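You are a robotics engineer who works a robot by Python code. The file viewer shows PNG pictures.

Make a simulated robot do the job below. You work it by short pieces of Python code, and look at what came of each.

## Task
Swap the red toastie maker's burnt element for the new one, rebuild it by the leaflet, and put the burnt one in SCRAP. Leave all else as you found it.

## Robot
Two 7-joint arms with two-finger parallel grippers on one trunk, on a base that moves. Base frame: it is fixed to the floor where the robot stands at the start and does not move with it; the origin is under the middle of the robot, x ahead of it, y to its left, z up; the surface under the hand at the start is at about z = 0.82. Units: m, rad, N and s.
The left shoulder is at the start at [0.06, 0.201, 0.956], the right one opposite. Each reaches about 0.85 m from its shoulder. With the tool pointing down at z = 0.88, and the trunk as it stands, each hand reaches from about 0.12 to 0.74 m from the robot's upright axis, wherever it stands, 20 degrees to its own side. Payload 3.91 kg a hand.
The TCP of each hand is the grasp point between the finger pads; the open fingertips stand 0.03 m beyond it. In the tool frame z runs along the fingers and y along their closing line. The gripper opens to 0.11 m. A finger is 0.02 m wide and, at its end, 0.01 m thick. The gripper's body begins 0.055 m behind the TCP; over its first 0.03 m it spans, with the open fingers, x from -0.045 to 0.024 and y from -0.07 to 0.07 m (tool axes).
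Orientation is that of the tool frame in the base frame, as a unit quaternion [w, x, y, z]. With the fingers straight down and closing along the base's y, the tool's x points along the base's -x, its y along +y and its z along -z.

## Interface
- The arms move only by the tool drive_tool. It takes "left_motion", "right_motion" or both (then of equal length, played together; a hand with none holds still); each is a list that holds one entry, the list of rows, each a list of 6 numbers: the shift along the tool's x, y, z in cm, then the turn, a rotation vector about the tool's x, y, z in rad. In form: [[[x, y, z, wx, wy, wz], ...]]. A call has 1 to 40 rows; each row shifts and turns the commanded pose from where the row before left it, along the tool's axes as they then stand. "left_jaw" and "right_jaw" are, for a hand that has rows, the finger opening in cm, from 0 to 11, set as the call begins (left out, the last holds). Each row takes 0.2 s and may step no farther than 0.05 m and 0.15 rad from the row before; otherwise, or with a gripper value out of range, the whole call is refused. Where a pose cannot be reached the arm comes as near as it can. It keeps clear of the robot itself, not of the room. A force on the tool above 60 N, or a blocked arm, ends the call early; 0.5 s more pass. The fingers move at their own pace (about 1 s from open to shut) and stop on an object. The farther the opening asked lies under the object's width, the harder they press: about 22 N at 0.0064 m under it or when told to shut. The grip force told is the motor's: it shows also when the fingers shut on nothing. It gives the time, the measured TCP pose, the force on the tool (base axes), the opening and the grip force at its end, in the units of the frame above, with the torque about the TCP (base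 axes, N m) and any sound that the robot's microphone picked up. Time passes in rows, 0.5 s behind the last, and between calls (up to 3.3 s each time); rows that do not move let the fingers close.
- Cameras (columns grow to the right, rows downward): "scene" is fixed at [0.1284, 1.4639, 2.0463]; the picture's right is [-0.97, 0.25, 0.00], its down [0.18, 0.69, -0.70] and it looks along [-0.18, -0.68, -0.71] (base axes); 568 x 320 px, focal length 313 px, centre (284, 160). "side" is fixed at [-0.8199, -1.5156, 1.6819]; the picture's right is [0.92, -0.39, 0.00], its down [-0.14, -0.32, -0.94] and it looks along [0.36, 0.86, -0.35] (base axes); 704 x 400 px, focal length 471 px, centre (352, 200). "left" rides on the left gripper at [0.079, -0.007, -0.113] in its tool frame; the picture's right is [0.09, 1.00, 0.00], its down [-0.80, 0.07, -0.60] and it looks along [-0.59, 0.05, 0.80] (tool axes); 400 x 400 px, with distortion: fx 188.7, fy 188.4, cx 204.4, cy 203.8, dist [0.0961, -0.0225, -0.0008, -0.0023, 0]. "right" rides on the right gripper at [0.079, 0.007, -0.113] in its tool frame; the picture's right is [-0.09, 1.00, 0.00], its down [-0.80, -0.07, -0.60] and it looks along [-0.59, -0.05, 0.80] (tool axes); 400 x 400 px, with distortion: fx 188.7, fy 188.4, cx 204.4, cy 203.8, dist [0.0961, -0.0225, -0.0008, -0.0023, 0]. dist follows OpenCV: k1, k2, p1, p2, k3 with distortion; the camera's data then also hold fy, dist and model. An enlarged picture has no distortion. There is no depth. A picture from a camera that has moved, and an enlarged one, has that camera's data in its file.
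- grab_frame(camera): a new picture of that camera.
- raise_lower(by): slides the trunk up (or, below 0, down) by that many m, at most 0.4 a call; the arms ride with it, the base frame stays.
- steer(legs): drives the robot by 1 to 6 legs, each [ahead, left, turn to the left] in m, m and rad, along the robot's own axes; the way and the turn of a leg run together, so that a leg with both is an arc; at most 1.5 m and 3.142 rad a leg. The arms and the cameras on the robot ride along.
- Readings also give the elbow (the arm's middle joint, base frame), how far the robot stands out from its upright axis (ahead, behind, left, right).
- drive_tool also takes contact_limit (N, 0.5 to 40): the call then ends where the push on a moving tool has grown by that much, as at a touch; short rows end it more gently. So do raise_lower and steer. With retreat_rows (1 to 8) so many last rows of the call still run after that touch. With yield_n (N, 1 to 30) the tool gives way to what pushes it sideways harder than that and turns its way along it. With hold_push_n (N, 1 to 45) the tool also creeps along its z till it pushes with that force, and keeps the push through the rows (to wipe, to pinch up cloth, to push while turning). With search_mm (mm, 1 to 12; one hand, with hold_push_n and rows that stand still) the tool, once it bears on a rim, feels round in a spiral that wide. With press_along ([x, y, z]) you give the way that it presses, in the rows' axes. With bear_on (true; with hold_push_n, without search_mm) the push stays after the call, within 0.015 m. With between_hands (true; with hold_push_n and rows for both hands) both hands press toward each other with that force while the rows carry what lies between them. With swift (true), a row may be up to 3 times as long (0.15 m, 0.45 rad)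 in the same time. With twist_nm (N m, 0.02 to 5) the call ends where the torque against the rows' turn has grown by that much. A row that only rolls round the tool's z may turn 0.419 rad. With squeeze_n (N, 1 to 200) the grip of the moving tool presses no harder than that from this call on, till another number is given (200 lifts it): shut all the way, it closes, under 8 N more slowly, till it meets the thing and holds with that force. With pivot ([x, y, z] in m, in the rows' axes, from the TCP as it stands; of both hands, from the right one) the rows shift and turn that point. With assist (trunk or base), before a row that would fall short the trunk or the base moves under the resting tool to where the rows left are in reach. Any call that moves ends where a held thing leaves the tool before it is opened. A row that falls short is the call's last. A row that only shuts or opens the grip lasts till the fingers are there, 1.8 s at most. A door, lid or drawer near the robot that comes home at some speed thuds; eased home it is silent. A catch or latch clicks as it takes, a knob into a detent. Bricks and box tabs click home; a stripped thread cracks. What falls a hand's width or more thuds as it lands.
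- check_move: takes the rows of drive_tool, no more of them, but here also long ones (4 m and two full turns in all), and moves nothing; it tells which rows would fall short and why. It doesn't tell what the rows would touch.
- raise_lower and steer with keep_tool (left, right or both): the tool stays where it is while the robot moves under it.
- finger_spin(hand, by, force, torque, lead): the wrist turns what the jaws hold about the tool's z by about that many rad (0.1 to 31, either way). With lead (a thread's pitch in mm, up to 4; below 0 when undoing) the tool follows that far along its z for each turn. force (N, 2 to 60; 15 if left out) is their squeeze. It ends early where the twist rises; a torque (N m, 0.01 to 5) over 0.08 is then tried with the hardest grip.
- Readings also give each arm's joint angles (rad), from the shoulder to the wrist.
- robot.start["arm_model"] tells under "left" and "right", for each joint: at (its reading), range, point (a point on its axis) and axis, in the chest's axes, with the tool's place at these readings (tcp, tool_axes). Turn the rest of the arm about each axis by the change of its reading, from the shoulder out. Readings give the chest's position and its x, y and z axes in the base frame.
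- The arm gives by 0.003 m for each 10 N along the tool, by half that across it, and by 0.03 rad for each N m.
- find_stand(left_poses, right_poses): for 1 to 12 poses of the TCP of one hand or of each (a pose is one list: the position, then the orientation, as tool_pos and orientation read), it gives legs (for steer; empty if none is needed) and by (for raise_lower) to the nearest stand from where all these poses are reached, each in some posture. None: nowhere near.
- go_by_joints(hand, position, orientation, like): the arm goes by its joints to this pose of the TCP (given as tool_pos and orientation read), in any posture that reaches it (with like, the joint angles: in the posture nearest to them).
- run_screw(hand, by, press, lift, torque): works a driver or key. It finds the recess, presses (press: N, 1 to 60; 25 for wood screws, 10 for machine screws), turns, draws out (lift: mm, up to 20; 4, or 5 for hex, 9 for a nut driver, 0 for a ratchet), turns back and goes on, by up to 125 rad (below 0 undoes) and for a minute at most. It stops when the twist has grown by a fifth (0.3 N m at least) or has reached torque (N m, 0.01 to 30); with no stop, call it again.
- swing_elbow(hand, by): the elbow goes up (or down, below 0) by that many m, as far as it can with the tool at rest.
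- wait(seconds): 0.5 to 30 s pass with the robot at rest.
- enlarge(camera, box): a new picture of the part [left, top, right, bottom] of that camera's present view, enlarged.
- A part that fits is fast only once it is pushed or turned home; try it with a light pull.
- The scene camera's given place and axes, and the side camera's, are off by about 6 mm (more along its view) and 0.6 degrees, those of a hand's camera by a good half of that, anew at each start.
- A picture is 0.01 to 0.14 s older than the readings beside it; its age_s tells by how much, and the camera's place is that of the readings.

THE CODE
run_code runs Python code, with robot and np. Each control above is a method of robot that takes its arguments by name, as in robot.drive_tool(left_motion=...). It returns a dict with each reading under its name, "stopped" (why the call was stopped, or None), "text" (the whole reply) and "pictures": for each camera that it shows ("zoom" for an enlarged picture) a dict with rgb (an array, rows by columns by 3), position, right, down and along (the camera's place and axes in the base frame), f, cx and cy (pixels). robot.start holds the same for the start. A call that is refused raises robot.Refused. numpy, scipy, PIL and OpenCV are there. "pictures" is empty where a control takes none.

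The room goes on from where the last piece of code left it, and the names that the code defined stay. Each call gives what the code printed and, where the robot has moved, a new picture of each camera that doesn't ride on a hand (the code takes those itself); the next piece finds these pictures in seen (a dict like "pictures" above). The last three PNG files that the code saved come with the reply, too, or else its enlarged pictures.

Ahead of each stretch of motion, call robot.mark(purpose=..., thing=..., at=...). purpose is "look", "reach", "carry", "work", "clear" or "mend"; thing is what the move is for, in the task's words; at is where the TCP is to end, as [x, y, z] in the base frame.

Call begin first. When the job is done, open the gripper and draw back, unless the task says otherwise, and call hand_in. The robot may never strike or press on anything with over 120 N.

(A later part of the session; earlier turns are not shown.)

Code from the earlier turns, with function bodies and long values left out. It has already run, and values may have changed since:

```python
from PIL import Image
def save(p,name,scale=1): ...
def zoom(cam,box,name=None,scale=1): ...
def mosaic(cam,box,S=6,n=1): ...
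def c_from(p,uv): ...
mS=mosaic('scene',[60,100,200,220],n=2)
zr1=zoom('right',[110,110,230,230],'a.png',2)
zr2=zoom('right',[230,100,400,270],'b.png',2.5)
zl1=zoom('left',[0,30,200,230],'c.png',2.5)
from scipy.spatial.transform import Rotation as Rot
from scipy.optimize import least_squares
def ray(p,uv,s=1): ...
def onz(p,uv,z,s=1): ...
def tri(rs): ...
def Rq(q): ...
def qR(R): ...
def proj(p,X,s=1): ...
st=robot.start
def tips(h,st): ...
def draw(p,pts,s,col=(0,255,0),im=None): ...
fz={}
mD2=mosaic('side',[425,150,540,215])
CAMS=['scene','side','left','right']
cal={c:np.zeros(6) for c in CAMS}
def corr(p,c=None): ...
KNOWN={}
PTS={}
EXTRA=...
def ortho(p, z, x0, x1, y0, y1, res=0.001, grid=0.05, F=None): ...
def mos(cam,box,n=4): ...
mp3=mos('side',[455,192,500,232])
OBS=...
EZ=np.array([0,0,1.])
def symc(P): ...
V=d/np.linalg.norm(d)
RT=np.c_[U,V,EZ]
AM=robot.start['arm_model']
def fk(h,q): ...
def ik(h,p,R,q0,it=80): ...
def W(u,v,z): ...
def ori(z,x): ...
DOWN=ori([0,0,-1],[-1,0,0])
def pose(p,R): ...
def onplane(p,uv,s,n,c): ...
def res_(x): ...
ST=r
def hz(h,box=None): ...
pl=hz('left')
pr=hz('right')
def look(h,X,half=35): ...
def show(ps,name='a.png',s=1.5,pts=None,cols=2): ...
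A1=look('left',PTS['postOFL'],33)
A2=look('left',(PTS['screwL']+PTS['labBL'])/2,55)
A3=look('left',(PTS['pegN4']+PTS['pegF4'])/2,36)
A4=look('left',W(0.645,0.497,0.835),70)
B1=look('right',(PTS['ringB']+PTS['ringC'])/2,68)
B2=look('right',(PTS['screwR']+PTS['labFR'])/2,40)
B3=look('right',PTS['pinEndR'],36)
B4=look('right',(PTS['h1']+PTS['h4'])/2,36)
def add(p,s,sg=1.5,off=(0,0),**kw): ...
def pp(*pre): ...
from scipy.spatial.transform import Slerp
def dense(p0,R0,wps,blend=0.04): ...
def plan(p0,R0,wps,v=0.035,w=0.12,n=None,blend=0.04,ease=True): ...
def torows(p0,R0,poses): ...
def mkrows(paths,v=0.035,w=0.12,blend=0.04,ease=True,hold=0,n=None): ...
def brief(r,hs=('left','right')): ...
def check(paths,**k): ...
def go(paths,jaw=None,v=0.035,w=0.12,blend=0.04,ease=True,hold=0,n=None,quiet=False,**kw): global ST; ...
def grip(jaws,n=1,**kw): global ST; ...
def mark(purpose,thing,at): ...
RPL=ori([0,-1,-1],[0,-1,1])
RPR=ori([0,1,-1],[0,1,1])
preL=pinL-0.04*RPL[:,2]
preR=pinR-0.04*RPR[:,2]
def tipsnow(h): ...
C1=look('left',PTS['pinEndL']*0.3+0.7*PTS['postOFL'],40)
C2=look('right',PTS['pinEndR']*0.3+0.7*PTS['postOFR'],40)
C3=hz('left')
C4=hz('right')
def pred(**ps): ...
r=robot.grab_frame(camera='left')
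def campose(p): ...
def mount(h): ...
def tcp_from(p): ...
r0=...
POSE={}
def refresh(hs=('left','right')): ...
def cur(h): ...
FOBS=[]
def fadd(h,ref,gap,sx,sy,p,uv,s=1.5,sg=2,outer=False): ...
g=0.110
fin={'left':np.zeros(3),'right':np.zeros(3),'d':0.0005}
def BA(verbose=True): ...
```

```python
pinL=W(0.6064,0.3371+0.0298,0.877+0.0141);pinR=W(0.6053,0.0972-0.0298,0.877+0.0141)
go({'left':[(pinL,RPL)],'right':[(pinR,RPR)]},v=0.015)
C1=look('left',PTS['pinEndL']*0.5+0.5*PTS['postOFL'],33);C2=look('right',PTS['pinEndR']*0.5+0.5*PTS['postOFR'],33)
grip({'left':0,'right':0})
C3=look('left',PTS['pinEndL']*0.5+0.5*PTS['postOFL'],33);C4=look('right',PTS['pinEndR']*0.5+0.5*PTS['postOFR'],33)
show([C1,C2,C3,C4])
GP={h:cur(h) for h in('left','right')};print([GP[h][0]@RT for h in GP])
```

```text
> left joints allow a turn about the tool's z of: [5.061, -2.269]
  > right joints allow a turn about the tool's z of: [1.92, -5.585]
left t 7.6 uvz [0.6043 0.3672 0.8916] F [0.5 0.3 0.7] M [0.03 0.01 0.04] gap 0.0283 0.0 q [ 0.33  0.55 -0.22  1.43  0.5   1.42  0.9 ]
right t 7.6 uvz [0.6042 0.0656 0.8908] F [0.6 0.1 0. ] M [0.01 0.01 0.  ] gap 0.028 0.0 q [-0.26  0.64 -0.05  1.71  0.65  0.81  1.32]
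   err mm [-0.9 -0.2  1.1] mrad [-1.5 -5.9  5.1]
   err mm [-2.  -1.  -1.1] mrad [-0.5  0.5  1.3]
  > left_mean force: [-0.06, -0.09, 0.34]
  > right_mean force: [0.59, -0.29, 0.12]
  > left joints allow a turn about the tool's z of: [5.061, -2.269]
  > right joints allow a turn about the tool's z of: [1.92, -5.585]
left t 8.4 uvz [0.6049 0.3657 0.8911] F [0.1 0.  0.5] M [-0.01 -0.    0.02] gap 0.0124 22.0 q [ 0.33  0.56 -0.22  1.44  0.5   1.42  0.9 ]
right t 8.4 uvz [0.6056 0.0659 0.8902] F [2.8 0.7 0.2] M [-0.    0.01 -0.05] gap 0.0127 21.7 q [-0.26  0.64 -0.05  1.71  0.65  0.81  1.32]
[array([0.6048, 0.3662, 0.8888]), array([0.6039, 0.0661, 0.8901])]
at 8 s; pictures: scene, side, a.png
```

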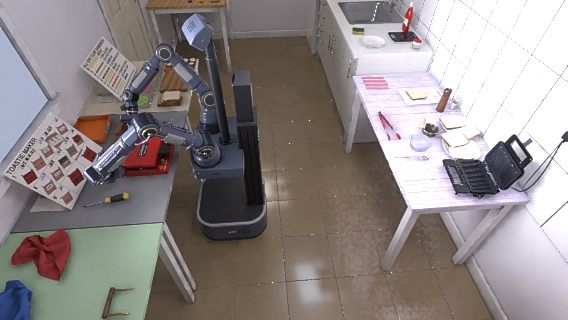

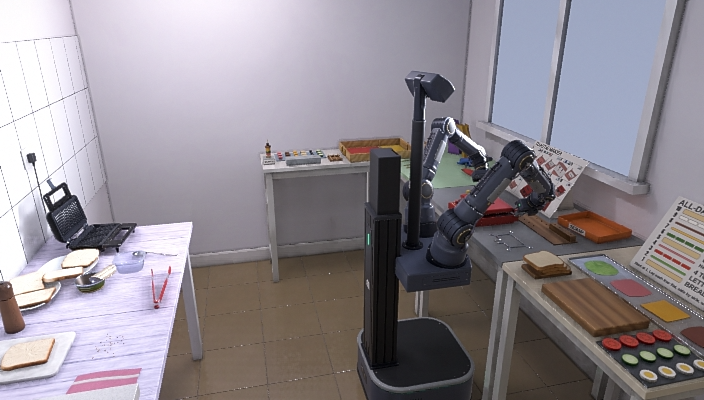

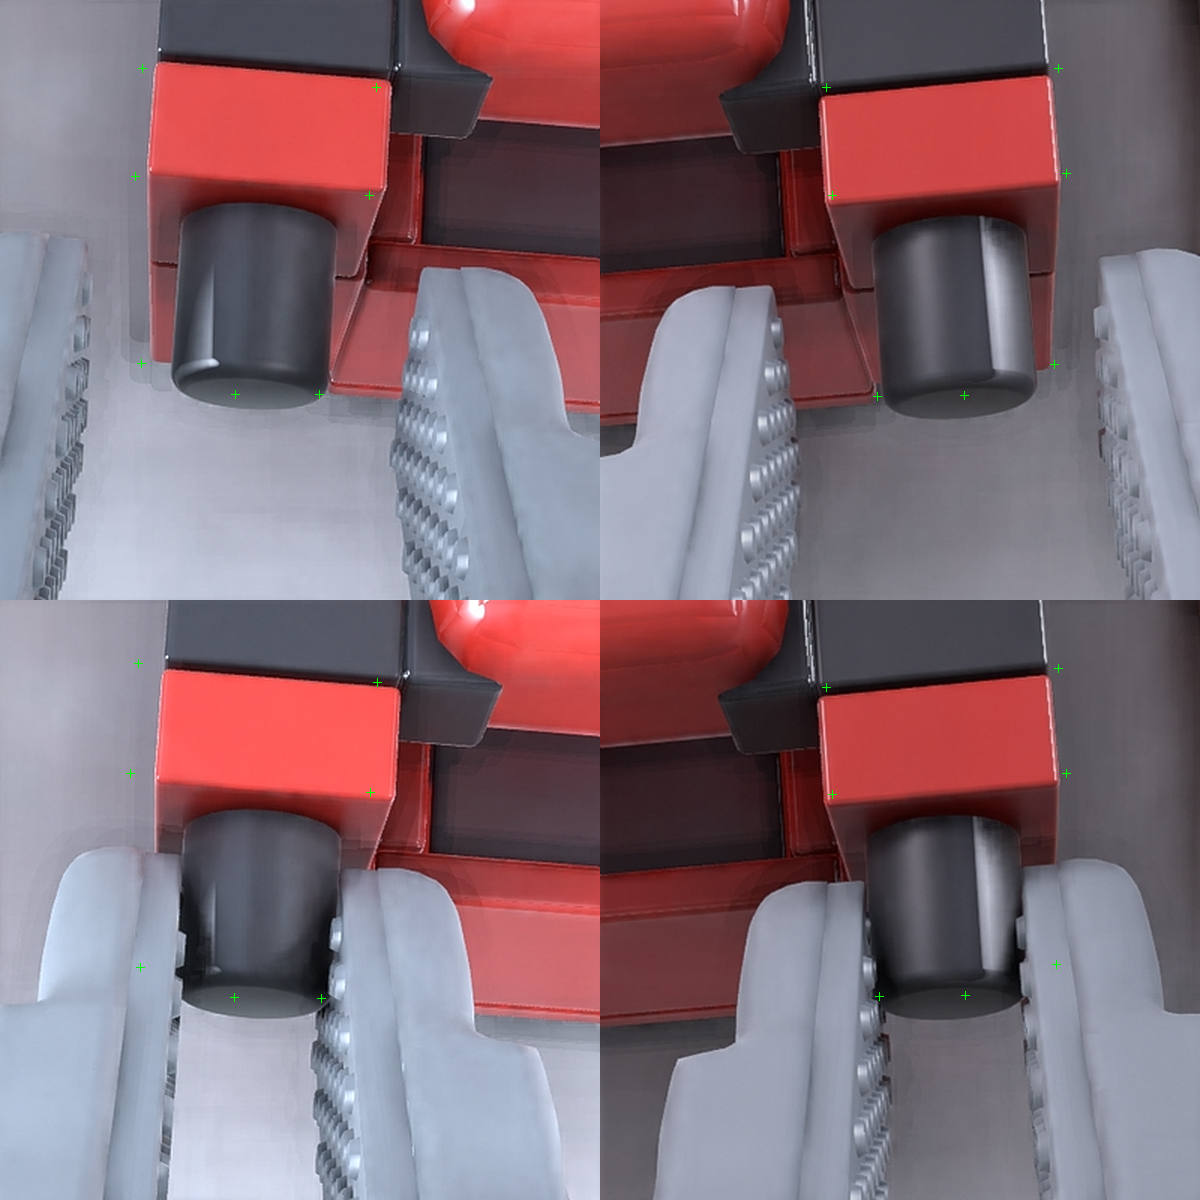

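```python
def fkw(h,r):
    cp=np.array(r['chest position']);CA=np.array(r['chest axes']).T
    U_,_,Vt=np.linalg.svd(CA);CA=U_@Vt
    t,R,_,_=fk(h,r[h+'_joint angles']);return cp+CA@t,CA@R
def dump(r):
    for h in('left','right'):
        t,R=fkw(h,r);tc,Rc=tcp_from(hz(h))
        print(h,r[h+'_joint angles'],'fk',t@RT,'read',np.array(r[h+'_tool_pos'])@RT,'cam',tc@RT,(1000*Rot.from_matrix(Rq(r[h+'_orientation'])@R.T).as_rotvec()@RT).round(1),(1000*Rot.from_matrix(Rc@R.T).as_rotvec()@RT).round(1))
    print(r['chest position'],r['chest axes'])
dump(ST);ST0=ST
ST=robot.wait(seconds=0.5);dump(ST)
print(ST['text'])
```

```text
left [0.332, 0.555, -0.222, 1.435, 0.501, 1.415, 0.895] fk [0.6035 0.366  0.8924] read [0.6049 0.3657 0.8911] cam [0.6048 0.3662 0.8888] [-2.3  0.7 -0.2] [-0.4  0.9 -0.6]
right [-0.26, 0.637, -0.054, 1.712, 0.654, 0.808, 1.321] fk [0.6039 0.0654 0.8923] read [0.6056 0.0659 0.8902] cam [0.6039 0.0661 0.8901] [-0.2  0.6 -1.2] [-0.   2.4 -1.6]
[0.1401, 0.0311, 0.9561] [[0.9843, -0.1763, -0.0023], [0.1763, 0.9843, -0.0007], [0.0024, 0.0003, 1.0]]
left [0.332, 0.555, -0.222, 1.435, 0.501, 1.415, 0.895] fk [0.6035 0.366  0.8923] read [0.6049 0.3657 0.8911] cam [0.6047 0.3662 0.8889] [-2.3  0.6 -0.2] [-0.2  0.8 -0.5]
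right [-0.26, 0.637, -0.054, 1.712, 0.654, 0.808, 1.321] fk [0.6039 0.0654 0.8923] read [0.6054 0.066  0.8902] cam [0.6038 0.066  0.8901] [-0.2  0.6 -1.2] [-0.1  2.1 -2.3]
[0.1401, 0.0311, 0.9561] [[0.9843, -0.1763, -0.0024], [0.1763, 0.9843, -0.0007], [0.0024, 0.0003, 1.0]]
t: 8.9
left_tool_pos: [0.6592, 0.255, 0.8911]
left_orientation: [-0.292, -0.594, 0.707, -0.25]
left_ft_force: [0.0, 0.0, -0.1]
left_mean force: [0.27, -0.28, 0.17]
left_moment: [-0.01, 0.0, -0.04]
left_finger_gap: 0.0124
left_finger_force: 22.1
left_joint angles: [0.332, 0.555, -0.222, 1.435, 0.501, 1.415, 0.895]
left_elbow: [0.4243, 0.3377, 1.2075]
right_tool_pos: [0.6077, -0.0402, 0.8902]
right_orientation: [-0.245, 0.708, 0.594, 0.293]
right_ft_force: [1.6, -0.9, -0.6]
right_mean force: [2.76, -0.62, 0.02]
right_moment: [-0.03, -0.05, -0.09]
right_finger_gap: 0.0126
right_finger_force: 21.4
right_joint angles: [-0.26, 0.637, -0.054, 1.712, 0.654, 0.808, 1.321]
right_elbow: [0.3435, -0.258, 1.2261]
trunk travel left (down, up): [-0.4, 0.19]
robot x, y, heading: [0.1389, 0.0306, -0.177]
stands out: [0.531, 0.287, 0.522, 0.309]
chest position: [0.1401, 0.0311, 0.9561]
chest axes: [[0.9843, -0.1763, -0.0024], [0.1763, 0.9843, -0.0007], [0.0024, 0.0003, 1.0]]
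at 9 s; pictures: scene, side
```

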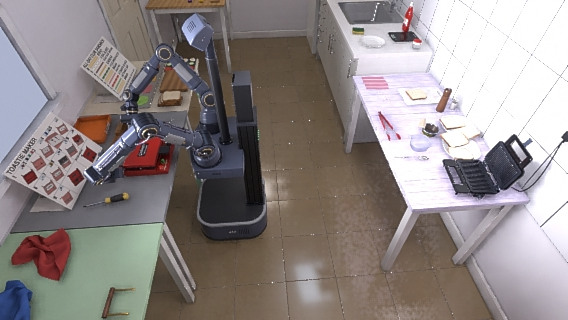

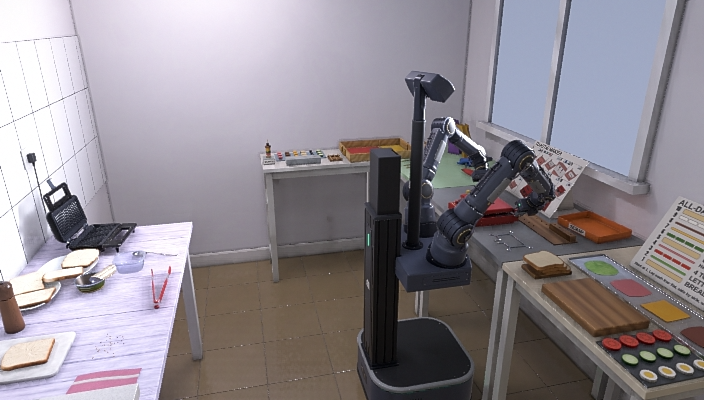

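```python
LOG={'left':[],'right':[]}  # (q, resid6, sigma_pos, sigma_rot)
def logone(h,r,t,R):
    tf,Rf=fkw(h,r);LOG[h].append((np.array(r[h+'_joint angles']),np.r_[t-tf,Rot.from_matrix(R@Rf.T).as_rotvec()]))
_last={'left':None,'right':None};_gp={}
def logst(r,cams=None):
    for h in('left','right'):
        t=np.array(r[h+'_tool_pos'])
        if _last[h] is not None and np.linalg.norm(t-_last[h])<0.0005: continue
        _last[h]=t
        logone(h,r,t,Rq(r[h+'_orientation']))
        if cams is None:
            p=robot.grab_frame(camera=h)['pictures'][h];p['cam']=h
        else: p=cams[h]
        logone(h,r,*tcp_from(p));_gp.pop(h,None)
def kern(A,B):
    d=((A[:,None,:]-B[None,:,:])**2*np.array([1,1,1,1,.5,.5,.3])).sum(-1)
    return 4.0+1.0*np.exp(-d/2/1.0**2)
def est(h,r):
    if h not in _gp:
        Q=np.array([l[0] for l in LOG[h]]);Y=np.array([l[1] for l in LOG[h]])
        _gp[h]=(Q,np.linalg.solve(kern(Q,Q)+0.8*np.eye(len(Q)),Y))
    Q,al=_gp[h];e=(kern(np.array([r[h+'_joint angles']]),Q)@al)[0]
    t,R=fkw(h,r);return t+e[:3],Rot.from_rotvec(e[3:]).as_matrix()@R
st1={'left_joint angles':[0.093,0.309,-0.068,1.351,-0.328,1.435,-0.119],'right_joint angles':[-0.606,0.265,0.056,1.567,-0.29,1.534,0.705],'chest position':[0.1398,0.0311,0.9561],'chest axes':[[0.9843,-0.1765,-0.0019],[0.1765,0.9843,-0.0006],[0.002,0.0003,1.0]],
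 'left_tool_pos':r0['left'][0],'left_orientation':r0['left'][1],'right_tool_pos':r0['right'][0],'right_orientation':r0['right'][1]}
logst(st,{'left':zl1,'right':zr1});logst(st1,{'left':pl,'right':pr});logst(ST)
def cur(h):
    logst(ST);return est(h,ST)
def repose(p,t=None,R=None):
    h=p['cam']
    if t is None: t,R=est(h,p['st'])
    m,M=mount(h);p['position']=t+R@m;p['right'],p['down'],p['along']=(R@M).T
def slim(r): return {k:v for k,v in r.items() if k not in('pictures','text','arm_model')}
def hz(h,box=None):
    logst(ST)
    if box is None: p=robot.grab_frame(camera=h)['pictures'][h]
    else: p=zoom(h,[float(b) for b in box])
    p['cam']=h;p['st']=slim(ST);repose(p);return p
for p in [zl1,zr1,zr2]+list(fz.values()): p['st']=slim(st)
for p in [pl,pr,A1,A2,A3,A4,B1,B2,B3,B4]: p['st']=st1
# the pre-grasp views: only the FK position was kept
old={}
for o in OBS:
    if o[1]['cam'] in('left','right') and 'st' not in o[1]: old[id(o[1])]=o[1]
for p in old.values():
    h=p['cam'];off=est(h,ST)[0]-fkw(h,ST)[0]
    t=W(*({'left':(0.6032,0.3935,0.9226),'right':(0.6029,0.0373,0.9199)}[h]))+off
    Rc=tcp_from(p)[1];Rn=RPL if h=='left' else RPR
    repose(p,t,Rot.from_rotvec(0.5*Rot.from_matrix(Rc@Rn.T).as_rotvec()).as_matrix()@Rn)
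_BA=BA
def BA(verbose=True):
    for o in OBS:
        if 'st' in o[1]: repose(o[1])
    for i,o in enumerate(FOBS):
        p=o[5]
        if 'st' in p: repose(p)
        FOBS[i]=(o[0],tcp_from(p) if p['cam']==o[0] else est(o[0],st))+o[2:]
    _BA(verbose)
BA();pp('pin','post','h','ring')
GP={h:cur(h) for h in('left','right')};print([GP[h][0]@RT for h in GP])
GPST=slim(ST)
mark('work','hinge pins',GP['left'][0]+0.034*V)
go({'left':[(GP['left'][0]+0.034*V,None)],'right':[(GP['right'][0]-0.034*V,None)]},v=0.005,contact_limit=18)
C1=look('left',PTS['pinEndL'],50);C2=look('right',PTS['pinEndR'],50);show([C1,C2])
```

```text
scene [-0.0015  0.0035 -0.0003 -0.0077  0.0044  0.0028]
side [-0.0037  0.0003  0.003  -0.0047  0.      0.0041]
left [ 0.0009  0.0024  0.0034 -0.0042 -0.0069  0.0004]
right [-0.0023  0.0023  0.0004 -0.0039 -0.0003  0.0044]
{'left': array([-0.0004,  0.    , -0.0005]), 'right': array([-0.0007,  0.0002, -0.    ]), 'd': np.float64(0.0008424914911755685)} rms 0.37485281772127227
h1 [ 0.7256 -0.1149  0.8508]
h2 [ 0.7257 -0.0788  0.8508]
h3 [ 0.7256 -0.0429  0.8508]
h4 [ 0.7257 -0.0109  0.8508]
pinEndL [0.6048 0.3518 0.8774]
pinEndR [0.6053 0.0815 0.8774]
postBotL [0.6147 0.3366 0.8331]
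postBotR [0.6151 0.0968 0.8331]
postIBL [0.6149 0.3271 0.8878]
postIBR [0.6153 0.1063 0.8878]
postIFL [0.5952 0.3272 0.8882]
postIFR [0.5957 0.1063 0.8882]
postOBL [0.6148 0.3366 0.8878]
postOBR [0.6153 0.0969 0.8878]
postOFL [0.5952 0.3366 0.8878]
postOFR [0.5956 0.0969 0.8878]
ringA [0.4398 0.018  0.8222]
ringB [0.5358 0.0168 0.8222]
ringC [ 0.4381 -0.1321  0.8223]
ringD [ 0.5343 -0.1337  0.8222]
[array([0.6049, 0.366 , 0.8903]), array([0.6045, 0.066 , 0.8907])]
  > left joints allow a turn about the tool's z of: [4.887, -2.269]
  > right joints allow a turn about the tool's z of: [1.92, -5.585]
left t 11.2 uvz [0.6048 0.4013 0.8924] F [-0.4  0.3 -0.7] M [-0.02  0.01 -0.04] gap 0.0125 21.4 q [ 0.39  0.58 -0.24  1.34  0.49  1.49  0.87]
right t 11.2 uvz [0.6048 0.0322 0.8922] F [-0.7 -0.1  0.4] M [ 0.01 -0.02 -0.01] gap 0.0126 22.2 q [-0.2   0.6  -0.07  1.72  0.64  0.86  1.27]
   err mm [-0.4  0.8  1.4] mrad 
   err mm [ 0.5 -0.4  0.7] mrad
at 11 s; pictures: scene, side, a.png
```

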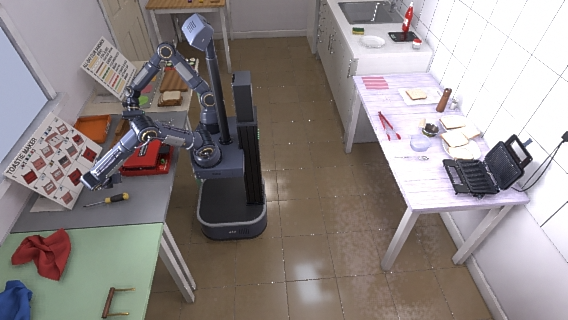

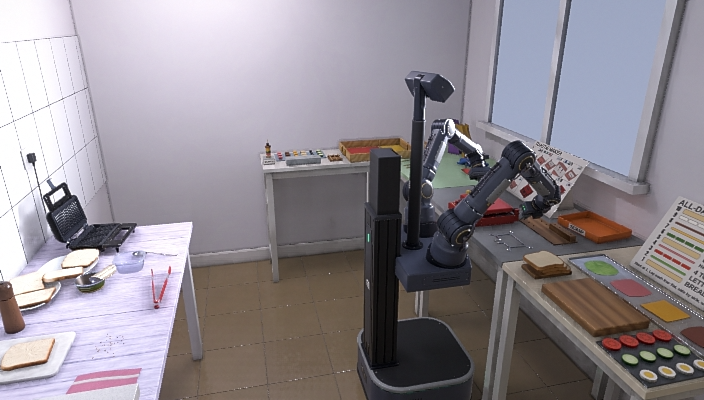

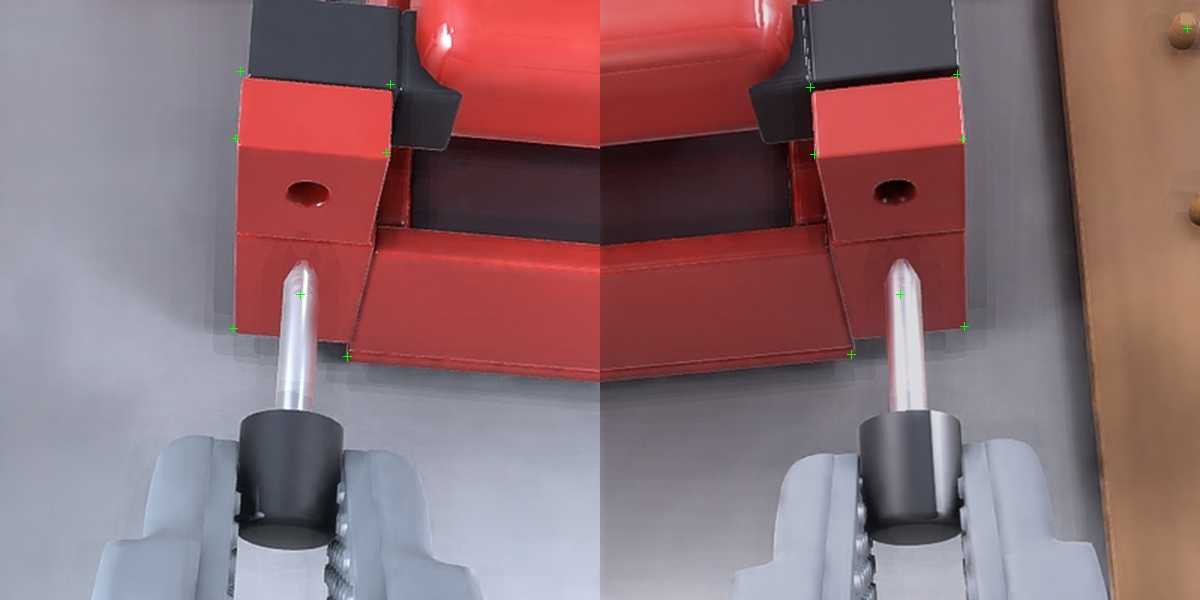

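```python
add(C1,1.5,2,postOFL=(390,156),postOBL=(238,142),postIFL=(393,91),postIBL=(244,77),holeL=(308,193),postBotL=(235,333),wallBBL=(349,360))
add(C2,1.5,2,postOFR=(216,157),postOBR=(365,142),postIFR=(213,91),postIBR=(359,77),holeR=(295,192),postBotR=(367,328),wallBBR=(253,356))
PTS['holeL']=W(0.605,0.3366,0.8775);PTS['holeR']=W(0.6053,0.0969,0.8775)
EXTRA.append(lambda P:[(P['holeL']-P['postOFL'])@V/0.0002,(P['holeR']-P['postOFR'])@V/0.0002])
BA();pp('hole','h','pinEnd')
PIN={}
for h,p,uv,sg in(('left',C1,(304,261),-1),('right',C2,(302,259),1)):
    t,R=est(h,GPST);hb=(PTS['hole'+h[0].upper()]-t)@R;ax=(sg*V)@R
    t2,R2=est(h,p['st']);o,d=ray(corr(p),uv,1.5)
    x,e=tri([(o,d),(t2+R2@hb,R2@ax)]);L=(x-(t2+R2@hb))@(R2@ax)
    print(h,'head base in tool',hb,'axis',ax,'shaft',L,e);PIN[h]=(hb,ax,L)
# clearance model (table frame boxes)
BOX={'table':([0.35,-0.9,0.7],[1.1,1.3,0.82]),'tub':([0.38,0.096,0.82],[0.596,0.337,0.866]),'lid':([0.38,0.105,0.82],[0.616,0.328,0.896]),'postL':([0.595,0.327,0.82],[0.616,0.337,0.888]),'postR':([0.595,0.096,0.82],[0.616,0.107,0.888]),
'block':([0.712,-0.133,0.82],[0.74,0.006,0.851]),'tray':([0.79,-0.18,0.82],[1.01,0.07,0.856]),'bread':([0.38,-0.42,0.82],[0.54,-0.26,0.89])}
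def gpts(gap):
    P=[];r=[]
    for sy in(-1,1):
        for x in(-0.01,0.01):
            for z,th in((0.03,0.008),(0.005,0.010),(0.0,0.016),(-0.025,0.02),(-0.055,0.022)):
                for y in(gap/2,gap/2+th): P.append([x,sy*y,z]);r.append(0)
    for x in(-0.045,0.024):
        for y in np.linspace(-0.07,0.07,7):
            for z in(-0.055,-0.085): P.append([x,y,z]);r.append(0)
    P+=[[0.082,0,-0.118],[0,0,-0.12],[0,0,-0.16],[0,0,-0.205]];r+=[0.028,0.058,0.05,0.062]
    return np.array(P),np.array(r)
def clear(h,wps,gap=0.02,extra=None,skip=(),start=None,blend=0.04):
    P,r=gpts(gap);nf=40
    if extra is not None: P=np.vstack([P,extra]);r=np.r_[r,np.zeros(len(extra))]
    grp={'fing':slice(0,40),'body':slice(40,68),'cam':slice(68,69),'wrist':slice(69,72),'held':slice(72,None)}
    out={}
    for p,R in plan(*(start or cur(h)),wps,0.01,0.04,blend=blend):
        X=(p+P@R.T)@RT
        for k,(lo,hi) in BOX.items():
            if k in skip: continue
            d=np.maximum(np.array(lo)-X,X-np.array(hi));d=np.where(d.max(1)>0,np.linalg.norm(np.maximum(d,0),axis=1),d.max(1))-r
            for g,s in grp.items():
                if len(d[s]): out[g,k]=min(out.get((g,k),9),d[s].min())
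        n=np.array([-0.80,0,0.6]);d=(X-np.array([0.787,0,0.82]))@n-r
        m=(X[:,1]>0.05)&(X[:,1]<0.58)
        if m.any(): out['any','leaf']=min(out.get(('any','leaf'),9),d[m].min())
    print(h,'clear mm',{k:int(1000*v) for k,v in out.items() if v<0.03})
def Rz(a): return Rot.from_rotvec([0,0,np.radians(a)]).as_matrix()
def pinpose(h,hole,yaw,lift):
    R=Rz(yaw)@ori([1,0,-1],[-1,0,-1]);hb,ax,L=PIN[h]
    a=R@ax;R=Rot.from_rotvec(np.cross(a,-EZ)).as_matrix()@R
    return hole+EZ*lift-R@hb,R
hb,ax,L=PIN['right'];tipR=np.array([hb+ax*L])
hov=pinpose('right',PTS['h1'],0,L+0.007)
p0,R0=cur('right')
wp=[(W(0.64,-0.04,0.96),Slerp([0,1],Rot.from_matrix([R0,hov[1]]))(0.5).as_matrix(),0.06),(hov[0]+EZ*0.03,hov[1],0.02),hov]
clear('right',wp,0.013,tipR);check({'right':wp})
```

```text
scene [-0.001   0.003  -0.001  -0.0076  0.0044  0.002 ]
side [-0.0043  0.0001  0.0027 -0.0047  0.0001  0.0044]
left [ 0.      0.0021  0.0027 -0.0052 -0.0042  0.0013]
right [-0.0022  0.0022 -0.0001 -0.004  -0.0005  0.0045]
{'left': array([-0.0002, -0.0004, -0.0006]), 'right': array([-0.0005,  0.0003, -0.0001]), 'd': np.float64(0.0009488472415790753)} rms 0.4679840922410824
res wallFR right [4.9 6.5]
h1 [ 0.7256 -0.1149  0.8508]
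h2 [ 0.7257 -0.0787  0.8508]
h3 [ 0.7256 -0.0428  0.8508]
h4 [ 0.7257 -0.0107  0.8508]
holeL [0.605  0.336  0.8764]
holeR [0.6057 0.0976 0.8765]
pinEndL [0.605  0.3514 0.8768]
pinEndR [0.6055 0.0819 0.8768]
left head base in tool [0.0114 0.0001 0.0317] axis [0.7051 0.0038 0.7091] shaft 0.023739830842547237 [np.float64(0.2), np.float64(0.2)]
right head base in tool [0.0119 0.0013 0.0322] axis [ 0.7078 -0.0002  0.7064] shaft 0.024310062491606405 [np.float64(0.1), np.float64(0.1)]
right clear mm {('held', 'tub'): 18, ('held', 'lid'): 18, ('held', 'postR'): 9, ('held', 'block'): 6}
{'right': 21}
every row is in reach
at 11 s; pictures: scene, side
```

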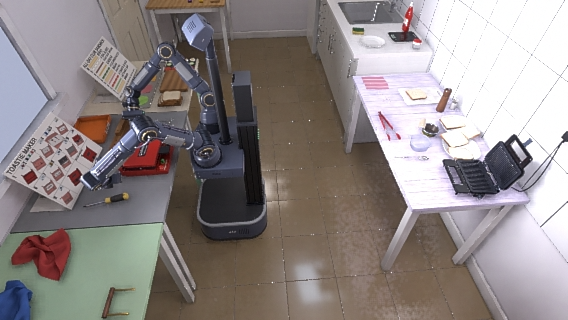

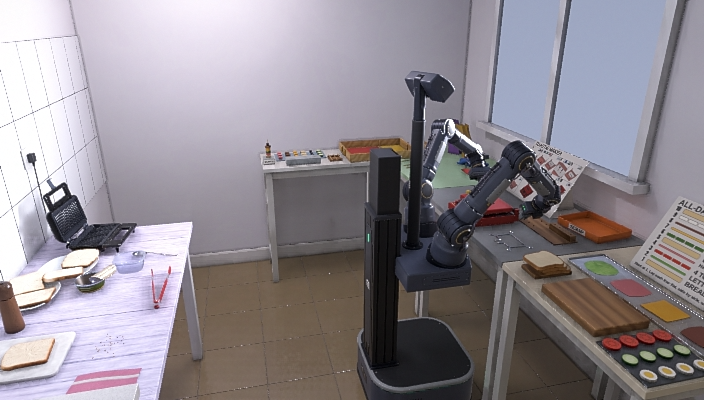

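```python
PIN['right'][0][1]=0.0004;PIN['left'][0][1]=-0.0002
hov=pinpose('right',PTS['h1'],0,L+0.007)
wp[-1]=hov
mark('carry','hinge pin',pinpose('right',PTS['h1'],0,0)[0])
go({'right':wp})
def held(h,X): t,R=cur(h);return t+np.atleast_2d(X)@R.T
hb,ax,L=PIN['right']
C1=look('right',PTS['h1']+EZ*0.012,36);C2=look('right',PTS['h2'],75)
show([C1,C2],pts=np.vstack([held('right',[hb,hb+ax*L])]+[PTS['h%d'%i] for i in(1,2,3,4)]));pred(C1=C1,C2=C2)
```

```text
> right joints allow a turn about the tool's z of: [4.189, -4.363]
right t 15.9 uvz [ 0.7104 -0.1137  0.9141] F [0.1 0.4 0.2] M [-0.01 -0.03 -0.05] gap 0.0127 22.2 q [-0.68  0.56 -0.66  1.86 -0.88  0.1   0.94]
   err mm [-1.3  2.3  0.9] mrad [-1.1 -2.4 -5.1]
C1 {'h1': [292, 185], 'tray1': [20, 539]}
C2 {'h1': [130, 306], 'tray2': [123, 582], 'h2': [303, 289], 'h3': [479, 272]}
at 16 s; pictures: scene, side, a.png
```

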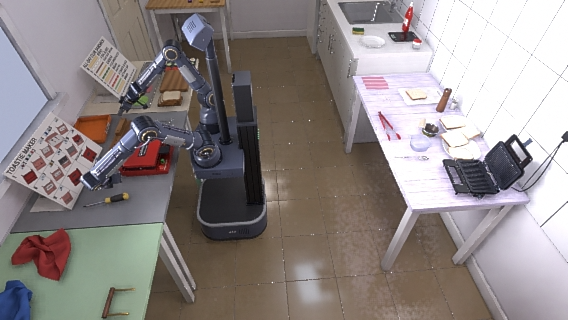

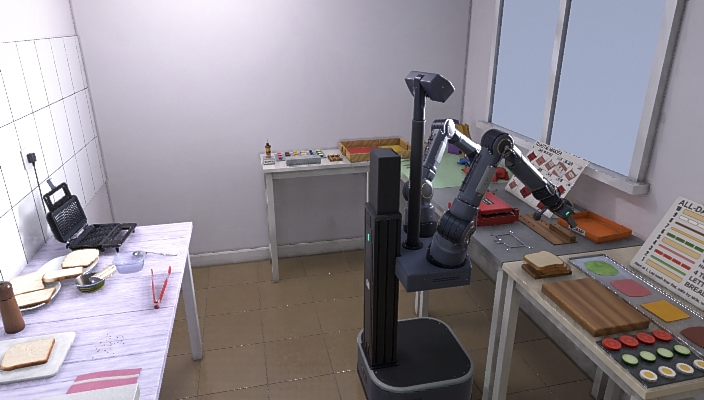

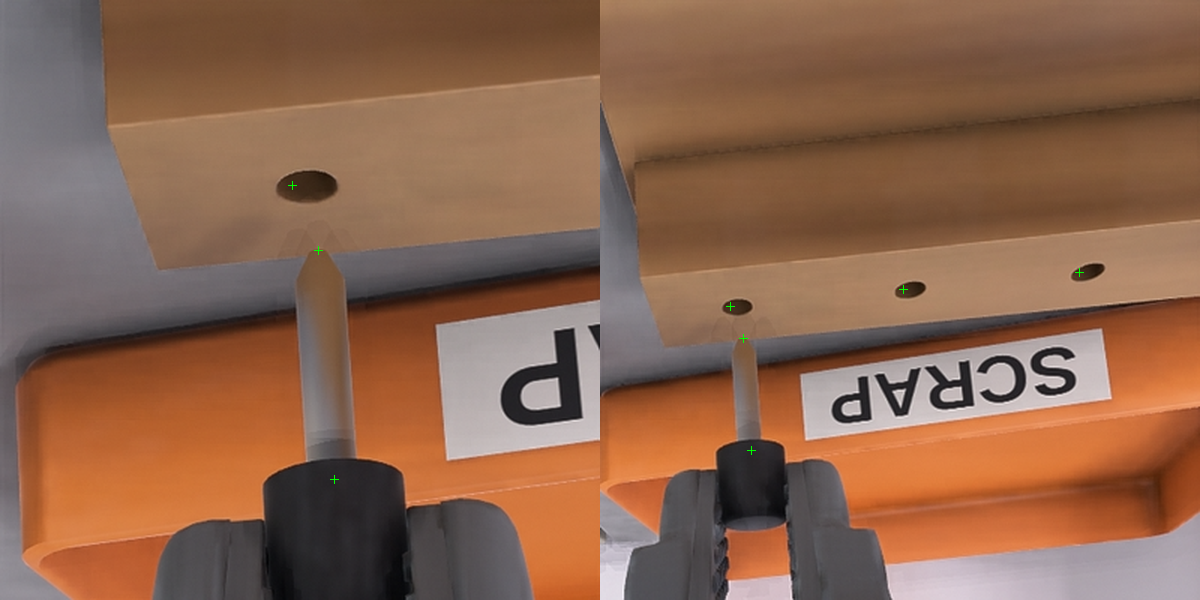

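```python
def loc(p,uv,z,s=1.5): return onz(corr(p),uv,z,s)
hl=loc(C1,(307,186),0.8508);print(hl@RT)
def insert_pin(h,hl,yaw):
    hb,ax,L=PIN[h]
    a=pinpose(h,hl,yaw,L+0.002);b=pinpose(h,hl,yaw,0.0003)
    go({h:[(a[0],a[1],0.001),b]},v=0.005,contact_limit=5)
insert_pin('right',hl,0)
C3=look('right',PTS['h1']+EZ*0.005,36);show([C3],pts=False)
PINST={'right':slim(ST)}
```

```text
[ 0.726  -0.1134  0.8508]
  > right joints allow a turn about the tool's z of: [4.363, -5.236]
right t 18.1 uvz [ 0.7144 -0.1154  0.8809] F [0.5 0.1 1. ] M [ 0.01 -0.03  0.04] gap 0.0126 21.4 q [-0.72  0.68 -0.77  1.88 -0.86 -0.04  0.97]
   err mm [ 1.1 -1.6  0. ] mrad [-1.2 -2.7  1.8]
at 18 s; pictures: scene, side, a.png
```

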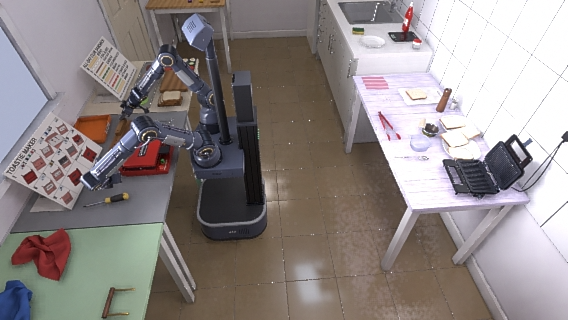

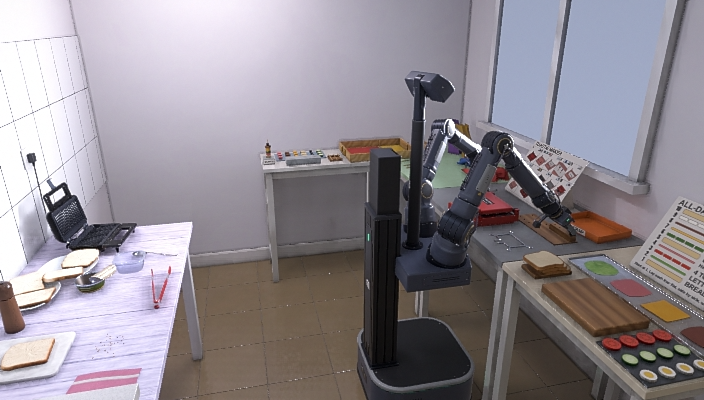

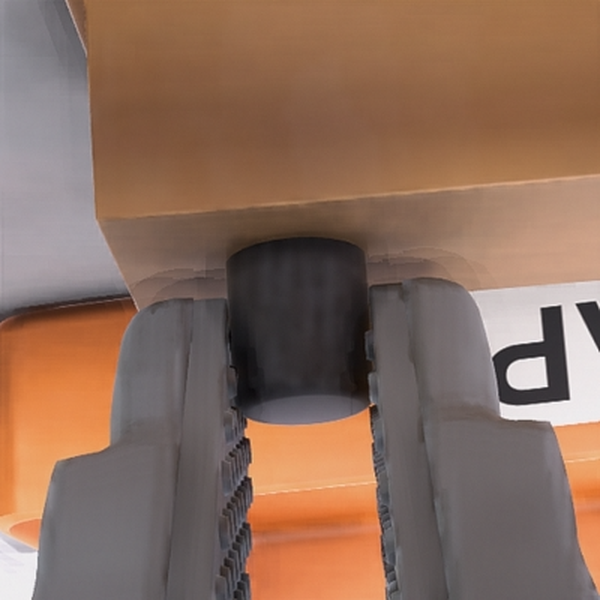

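```python
RH_R=ori([0,1,-1],[-1,0,0])
pR,RR=cur('right');pL,RL=cur('left')
hb,ax,L=PIN['left'];tipL=np.array([hb+ax*L])
hov=pinpose('left',PTS['h2'],-5,L+0.007)
sl=Slerp([0,1],Rot.from_matrix([RL,hov[1]]))
wl=[(W(0.61,0.40,0.985),sl(0.2).as_matrix(),0.05),(W(0.66,0.08,0.99),sl(0.8).as_matrix(),0.08),(hov[0]+EZ*0.03,hov[1],0.02),hov]
parkR=W(0.46,-0.25,1.04)
wr=[(pR-0.05*RR[:,2],RR,0.02),(W(0.55,-0.22,1.0),Slerp([0,1],Rot.from_matrix([RR,DOWN]))(0.5).as_matrix(),0.06),(parkR,DOWN)]
clear('left',wl,0.013,tipL);clear('right',wr,0.024)
def handgap(paths,gaps=(0.03,0.03),**k):
    n=max(len(plan(*cur(h),wp,**k)) for h,wp in paths.items())
    S={}
    for h,g in zip(('left','right'),gaps):
        P,r=gpts(g)
        ps=plan(*cur(h),paths[h],n=n,**k) if h in paths else [cur(h)]*n
        S[h]=([p+P@R.T for p,R in ps],r)
    print('hand gap mm',[int(1000*(np.linalg.norm(a[:,None]-b[None],axis=2)-S['left'][1][:,None]-S['right'][1][None]).min()) for a,b in zip(S['left'][0],S['right'][0])])
handgap({'left':wl,'right':wr});check({'left':wl,'right':wr})
```

```text
left clear mm {('held', 'tub'): 19, ('held', 'lid'): 19, ('held', 'postL'): 10, ('held', 'block'): 6}
right clear mm {('fing', 'block'): 4}
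hand gap mm [419, 418, 416, 410, 397, 379, 357, 336, 316, 294, 273, 252, 233, 215, 195, 177, 153, 124, 99, 73, 72, 75]
{'left': 22, 'right': 22}
every row is in reach
at 18 s; pictures: scene, side
```

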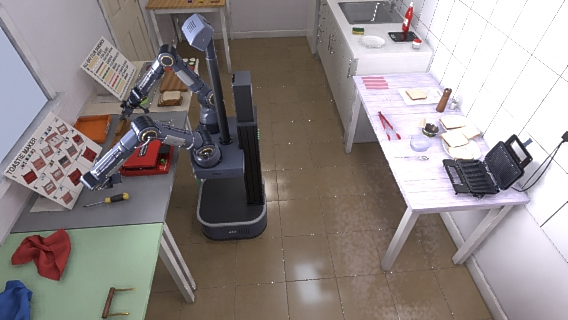

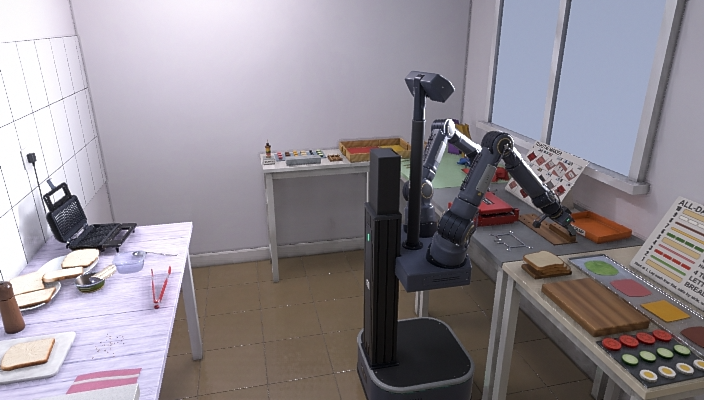

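```python
mark('clear','hinge pin',parkR)
grip({'right':2.4})
mark('carry','second hinge pin',pinpose('left',PTS['h2'],-5,0)[0])
go({'left':wl,'right':wr})
hb,ax,L=PIN['left']
C1=look('left',PTS['h2']+EZ*0.012,36);C2=look('left',PTS['h2']*0.5+PTS['h3']*0.5,95)
show([C1,C2],pts=np.vstack([held('left',[hb,hb+ax*L])]+[PTS['h%d'%i] for i in(1,2,3,4)]));pred(C1=C1,C2=C2)
```

```text
> left_mean force: [-0.03, 0.25, 0.04]
  > right_mean force: [-0.22, 0.01, 0.76]
  > right joints allow a turn about the tool's z of: [4.363, -5.236]
right t 18.8 uvz [ 0.7128 -0.1153  0.8808] F [ 0.6 -0.4  0.4] M [ 0.02  0.02 -0.01] gap 0.0243 0.1 q [-0.72  0.68 -0.77  1.88 -0.85 -0.04  0.97]
  > left joints allow a turn about the tool's z of: [4.363, -2.967]
  > right joints allow a turn about the tool's z of: [2.967, -3.142]
left t 24.3 uvz [ 0.7084 -0.078   0.9114] F [ 0.3 -0.  -1.4] M [ 0.    0.   -0.01] gap 0.0125 22.0 q [-0.88  0.96 -0.25  1.38 -0.98  0.58  1.33]
right t 24.3 uvz [ 0.4607 -0.2529  1.0396] F [-0.  -0.4  0.6] M [ 0.02 -0.01  0.02] gap 0.0243 0.0 q [-0.44 -0.13 -0.38  1.78 -0.4   1.51  0.09]
   err mm [-2.  -1.3 -0.5] mrad [ 1.  -2.2 -4.9]
   err mm [-0.5 -2.4 -0.2] mrad [ 0.6  0.7 -0.5]
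C1 {'h2': [307, 184]}
C2 {'h1': [98, 280], 'h4': [498, 296], 'tray1': [23, 402], 'tray2': [145, 497], 'h2': [234, 285], 'h3': [373, 291]}
at 24 s; pictures: scene, side, a.png
```

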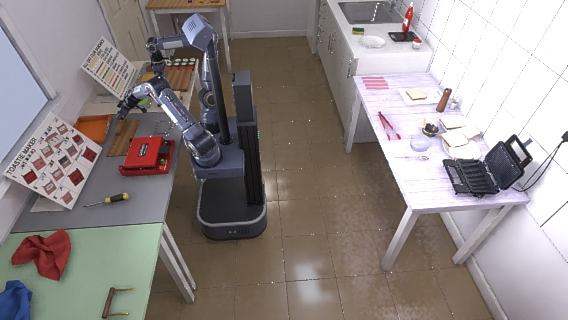

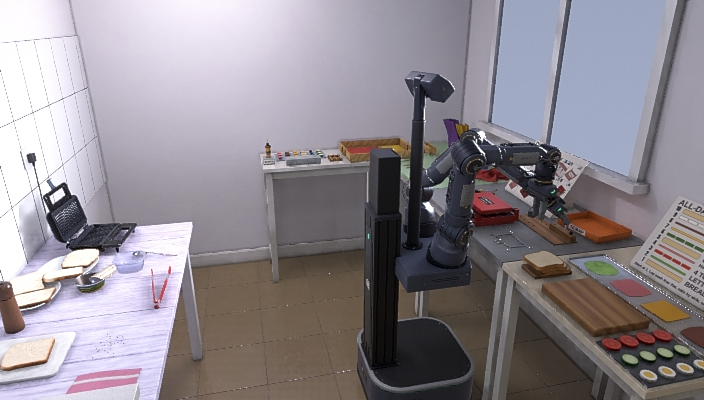

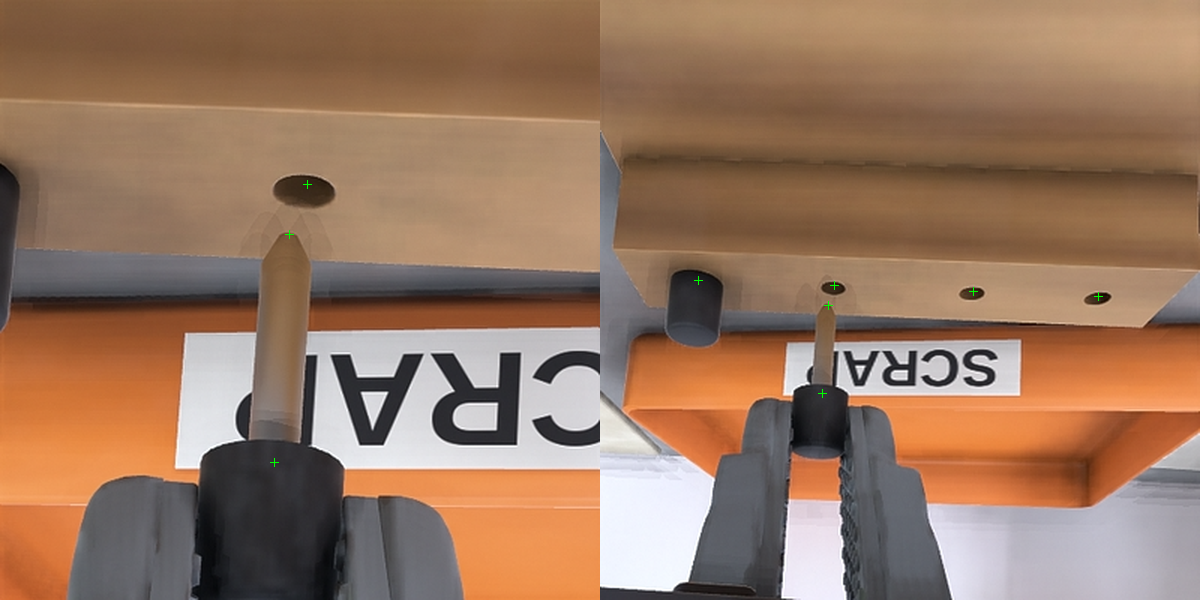

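```python
hl=loc(C1,(304,191),0.8511);print(hl@RT)
add(C2,1.5,1.5,h2=(233,288),h3=(372,293),h4=(497,298))
insert_pin('left',hl,-5)
C3=look('left',PTS['h2']+EZ*0.005,36);show([C3],pts=False)
PINST['left']=slim(ST)
mS2=mos('scene',[115,128,185,182],n=3);save(mS2,'b.png',2.5)
```

```text
[ 0.7264 -0.079   0.8511]
  > left joints allow a turn about the tool's z of: [4.538, -2.967]
left t 26.4 uvz [ 0.7113 -0.0771  0.8817] F [ 0.9 -0.6  0. ] M [-0.07 -0.02  0.01] gap 0.0124 22.4 q [-0.89  1.01 -0.3   1.4  -1.01  0.52  1.4 ]
   err mm [-0.   0.4 -0.2] mrad [ 1.5 -1.   2.2]
at 26 s; pictures: scene, side, a.png, b.png
```

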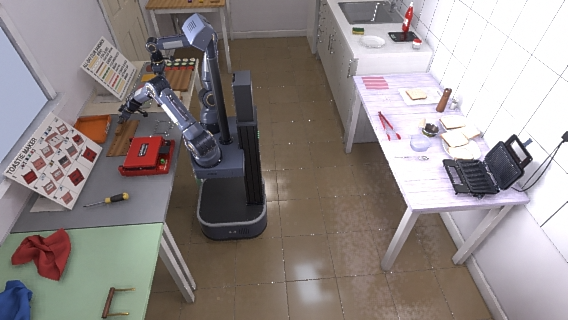

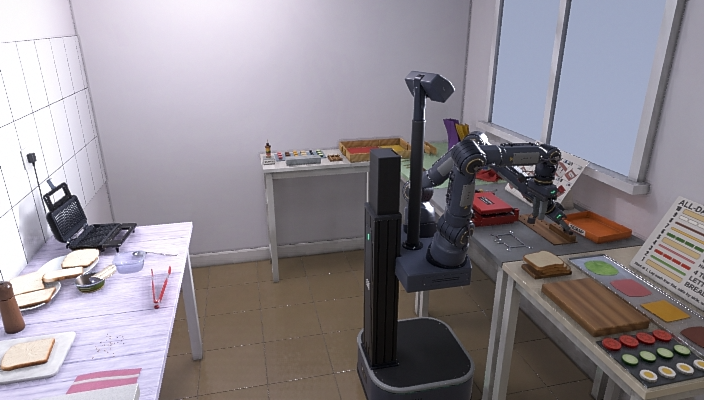

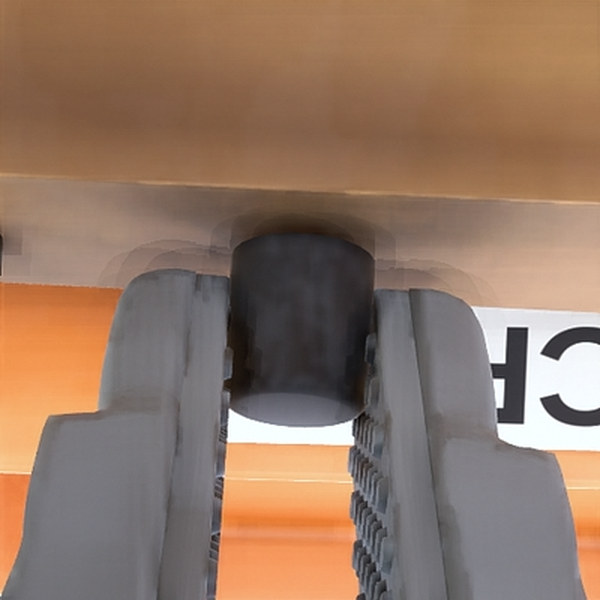

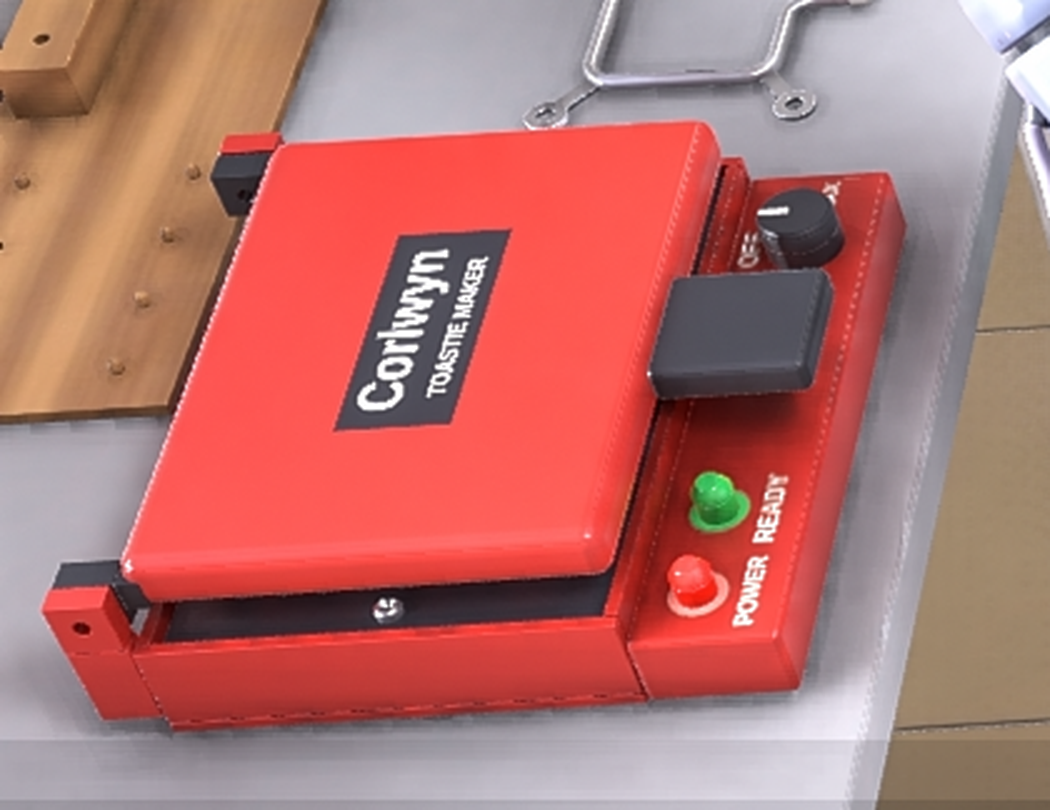

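```python
add(mS2,2.5,2,labBL=(332,432),labFL=(449,424),labFR=(512,229),labBR=(399,235),holeL=(81,628),ringA=(795,103),ringB=(546,115),h4=(41,39))
BA()
def T3(*a): 
    x,e=tri([ray(corr(p),uv,s) for p,uv,s in a]);return x@RT,e
print('hBR',T3((mS2,(675,277),2.5),(mp3,(420,312),4),(zr2,(532,432),2.5)))
print('hBL',T3((mS2,(651,373),2.5),(mp3,(303,223),4),(zr2,(695,440),2.5),(zl1,(112,448),2.5)))
print('hFR',T3((mS2,(830,273),2.5),(mp3,(160,336),4),(zr2,(612,243),2.5)))
print('hFL',T3((mS2,(808,367),2.5),(zr2,(797,258),2.5),(zl1,(52,172),2.5)))
for uv in[(160,397),(415,373),(160,336)]: print(onplane(mp3,uv,4,V,0.1915)@RT)
for uv in[(640,543),(640,445),(660,585),(655,625)]: print('lid edge',onplane(mp3,uv,4,V,0.107)@RT)
mG=mos('scene',[20,215,175,320],n=1)
F0=(np.zeros(3),RT)
Image.fromarray(ortho(mG,0.82,0.3,0.9,0.55,1.1,res=0.0007,F=F0)).save('a.png')
Image.fromarray(ortho(A4,0.837,0.52,0.76,0.43,0.55,res=0.00025,grid=0.02,F=F0)).save('b.png')
```

```text
scene [ 0.0015  0.0041 -0.0003 -0.0069  0.0032  0.0021]
side [-0.0037 -0.0005  0.0032 -0.0051 -0.0001  0.0036]
left [ 0.0001  0.0019  0.0025 -0.0063 -0.0045  0.001 ]
right [-0.0022  0.0021 -0.0003 -0.0044 -0.0006  0.0043]
{'left': array([-0.0001, -0.0003, -0.0006]), 'right': array([-0.0004,  0.0003, -0.0001]), 'd': np.float64(0.000977837036910157)} rms 0.4764733760092464
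hBR (array([0.4343, 0.1917, 0.8915]), [np.float64(0.7), np.float64(0.5), np.float64(1.0)])
hBL (array([0.4339, 0.2404, 0.8908]), [np.float64(1.1), np.float64(0.1), np.float64(0.4), np.float64(0.9)])
hFR (array([0.3809, 0.1913, 0.8901]), [np.float64(1.4), np.float64(1.0), np.float64(1.4)])
hFL (array([0.3816, 0.2405, 0.889 ]), [np.float64(2.5), np.float64(0.7), np.float64(1.9)])
[0.3818 0.1915 0.8785]
[0.4343 0.1915 0.8785]
[0.3808 0.1915 0.8911]
lid edge [0.4373 0.107  0.8776]
lid edge [0.4352 0.107  0.8972]
lid edge [0.4422 0.107  0.8687]
lid edge [0.442  0.107  0.8608]
at 26 s; pictures: a.png, b.png
```

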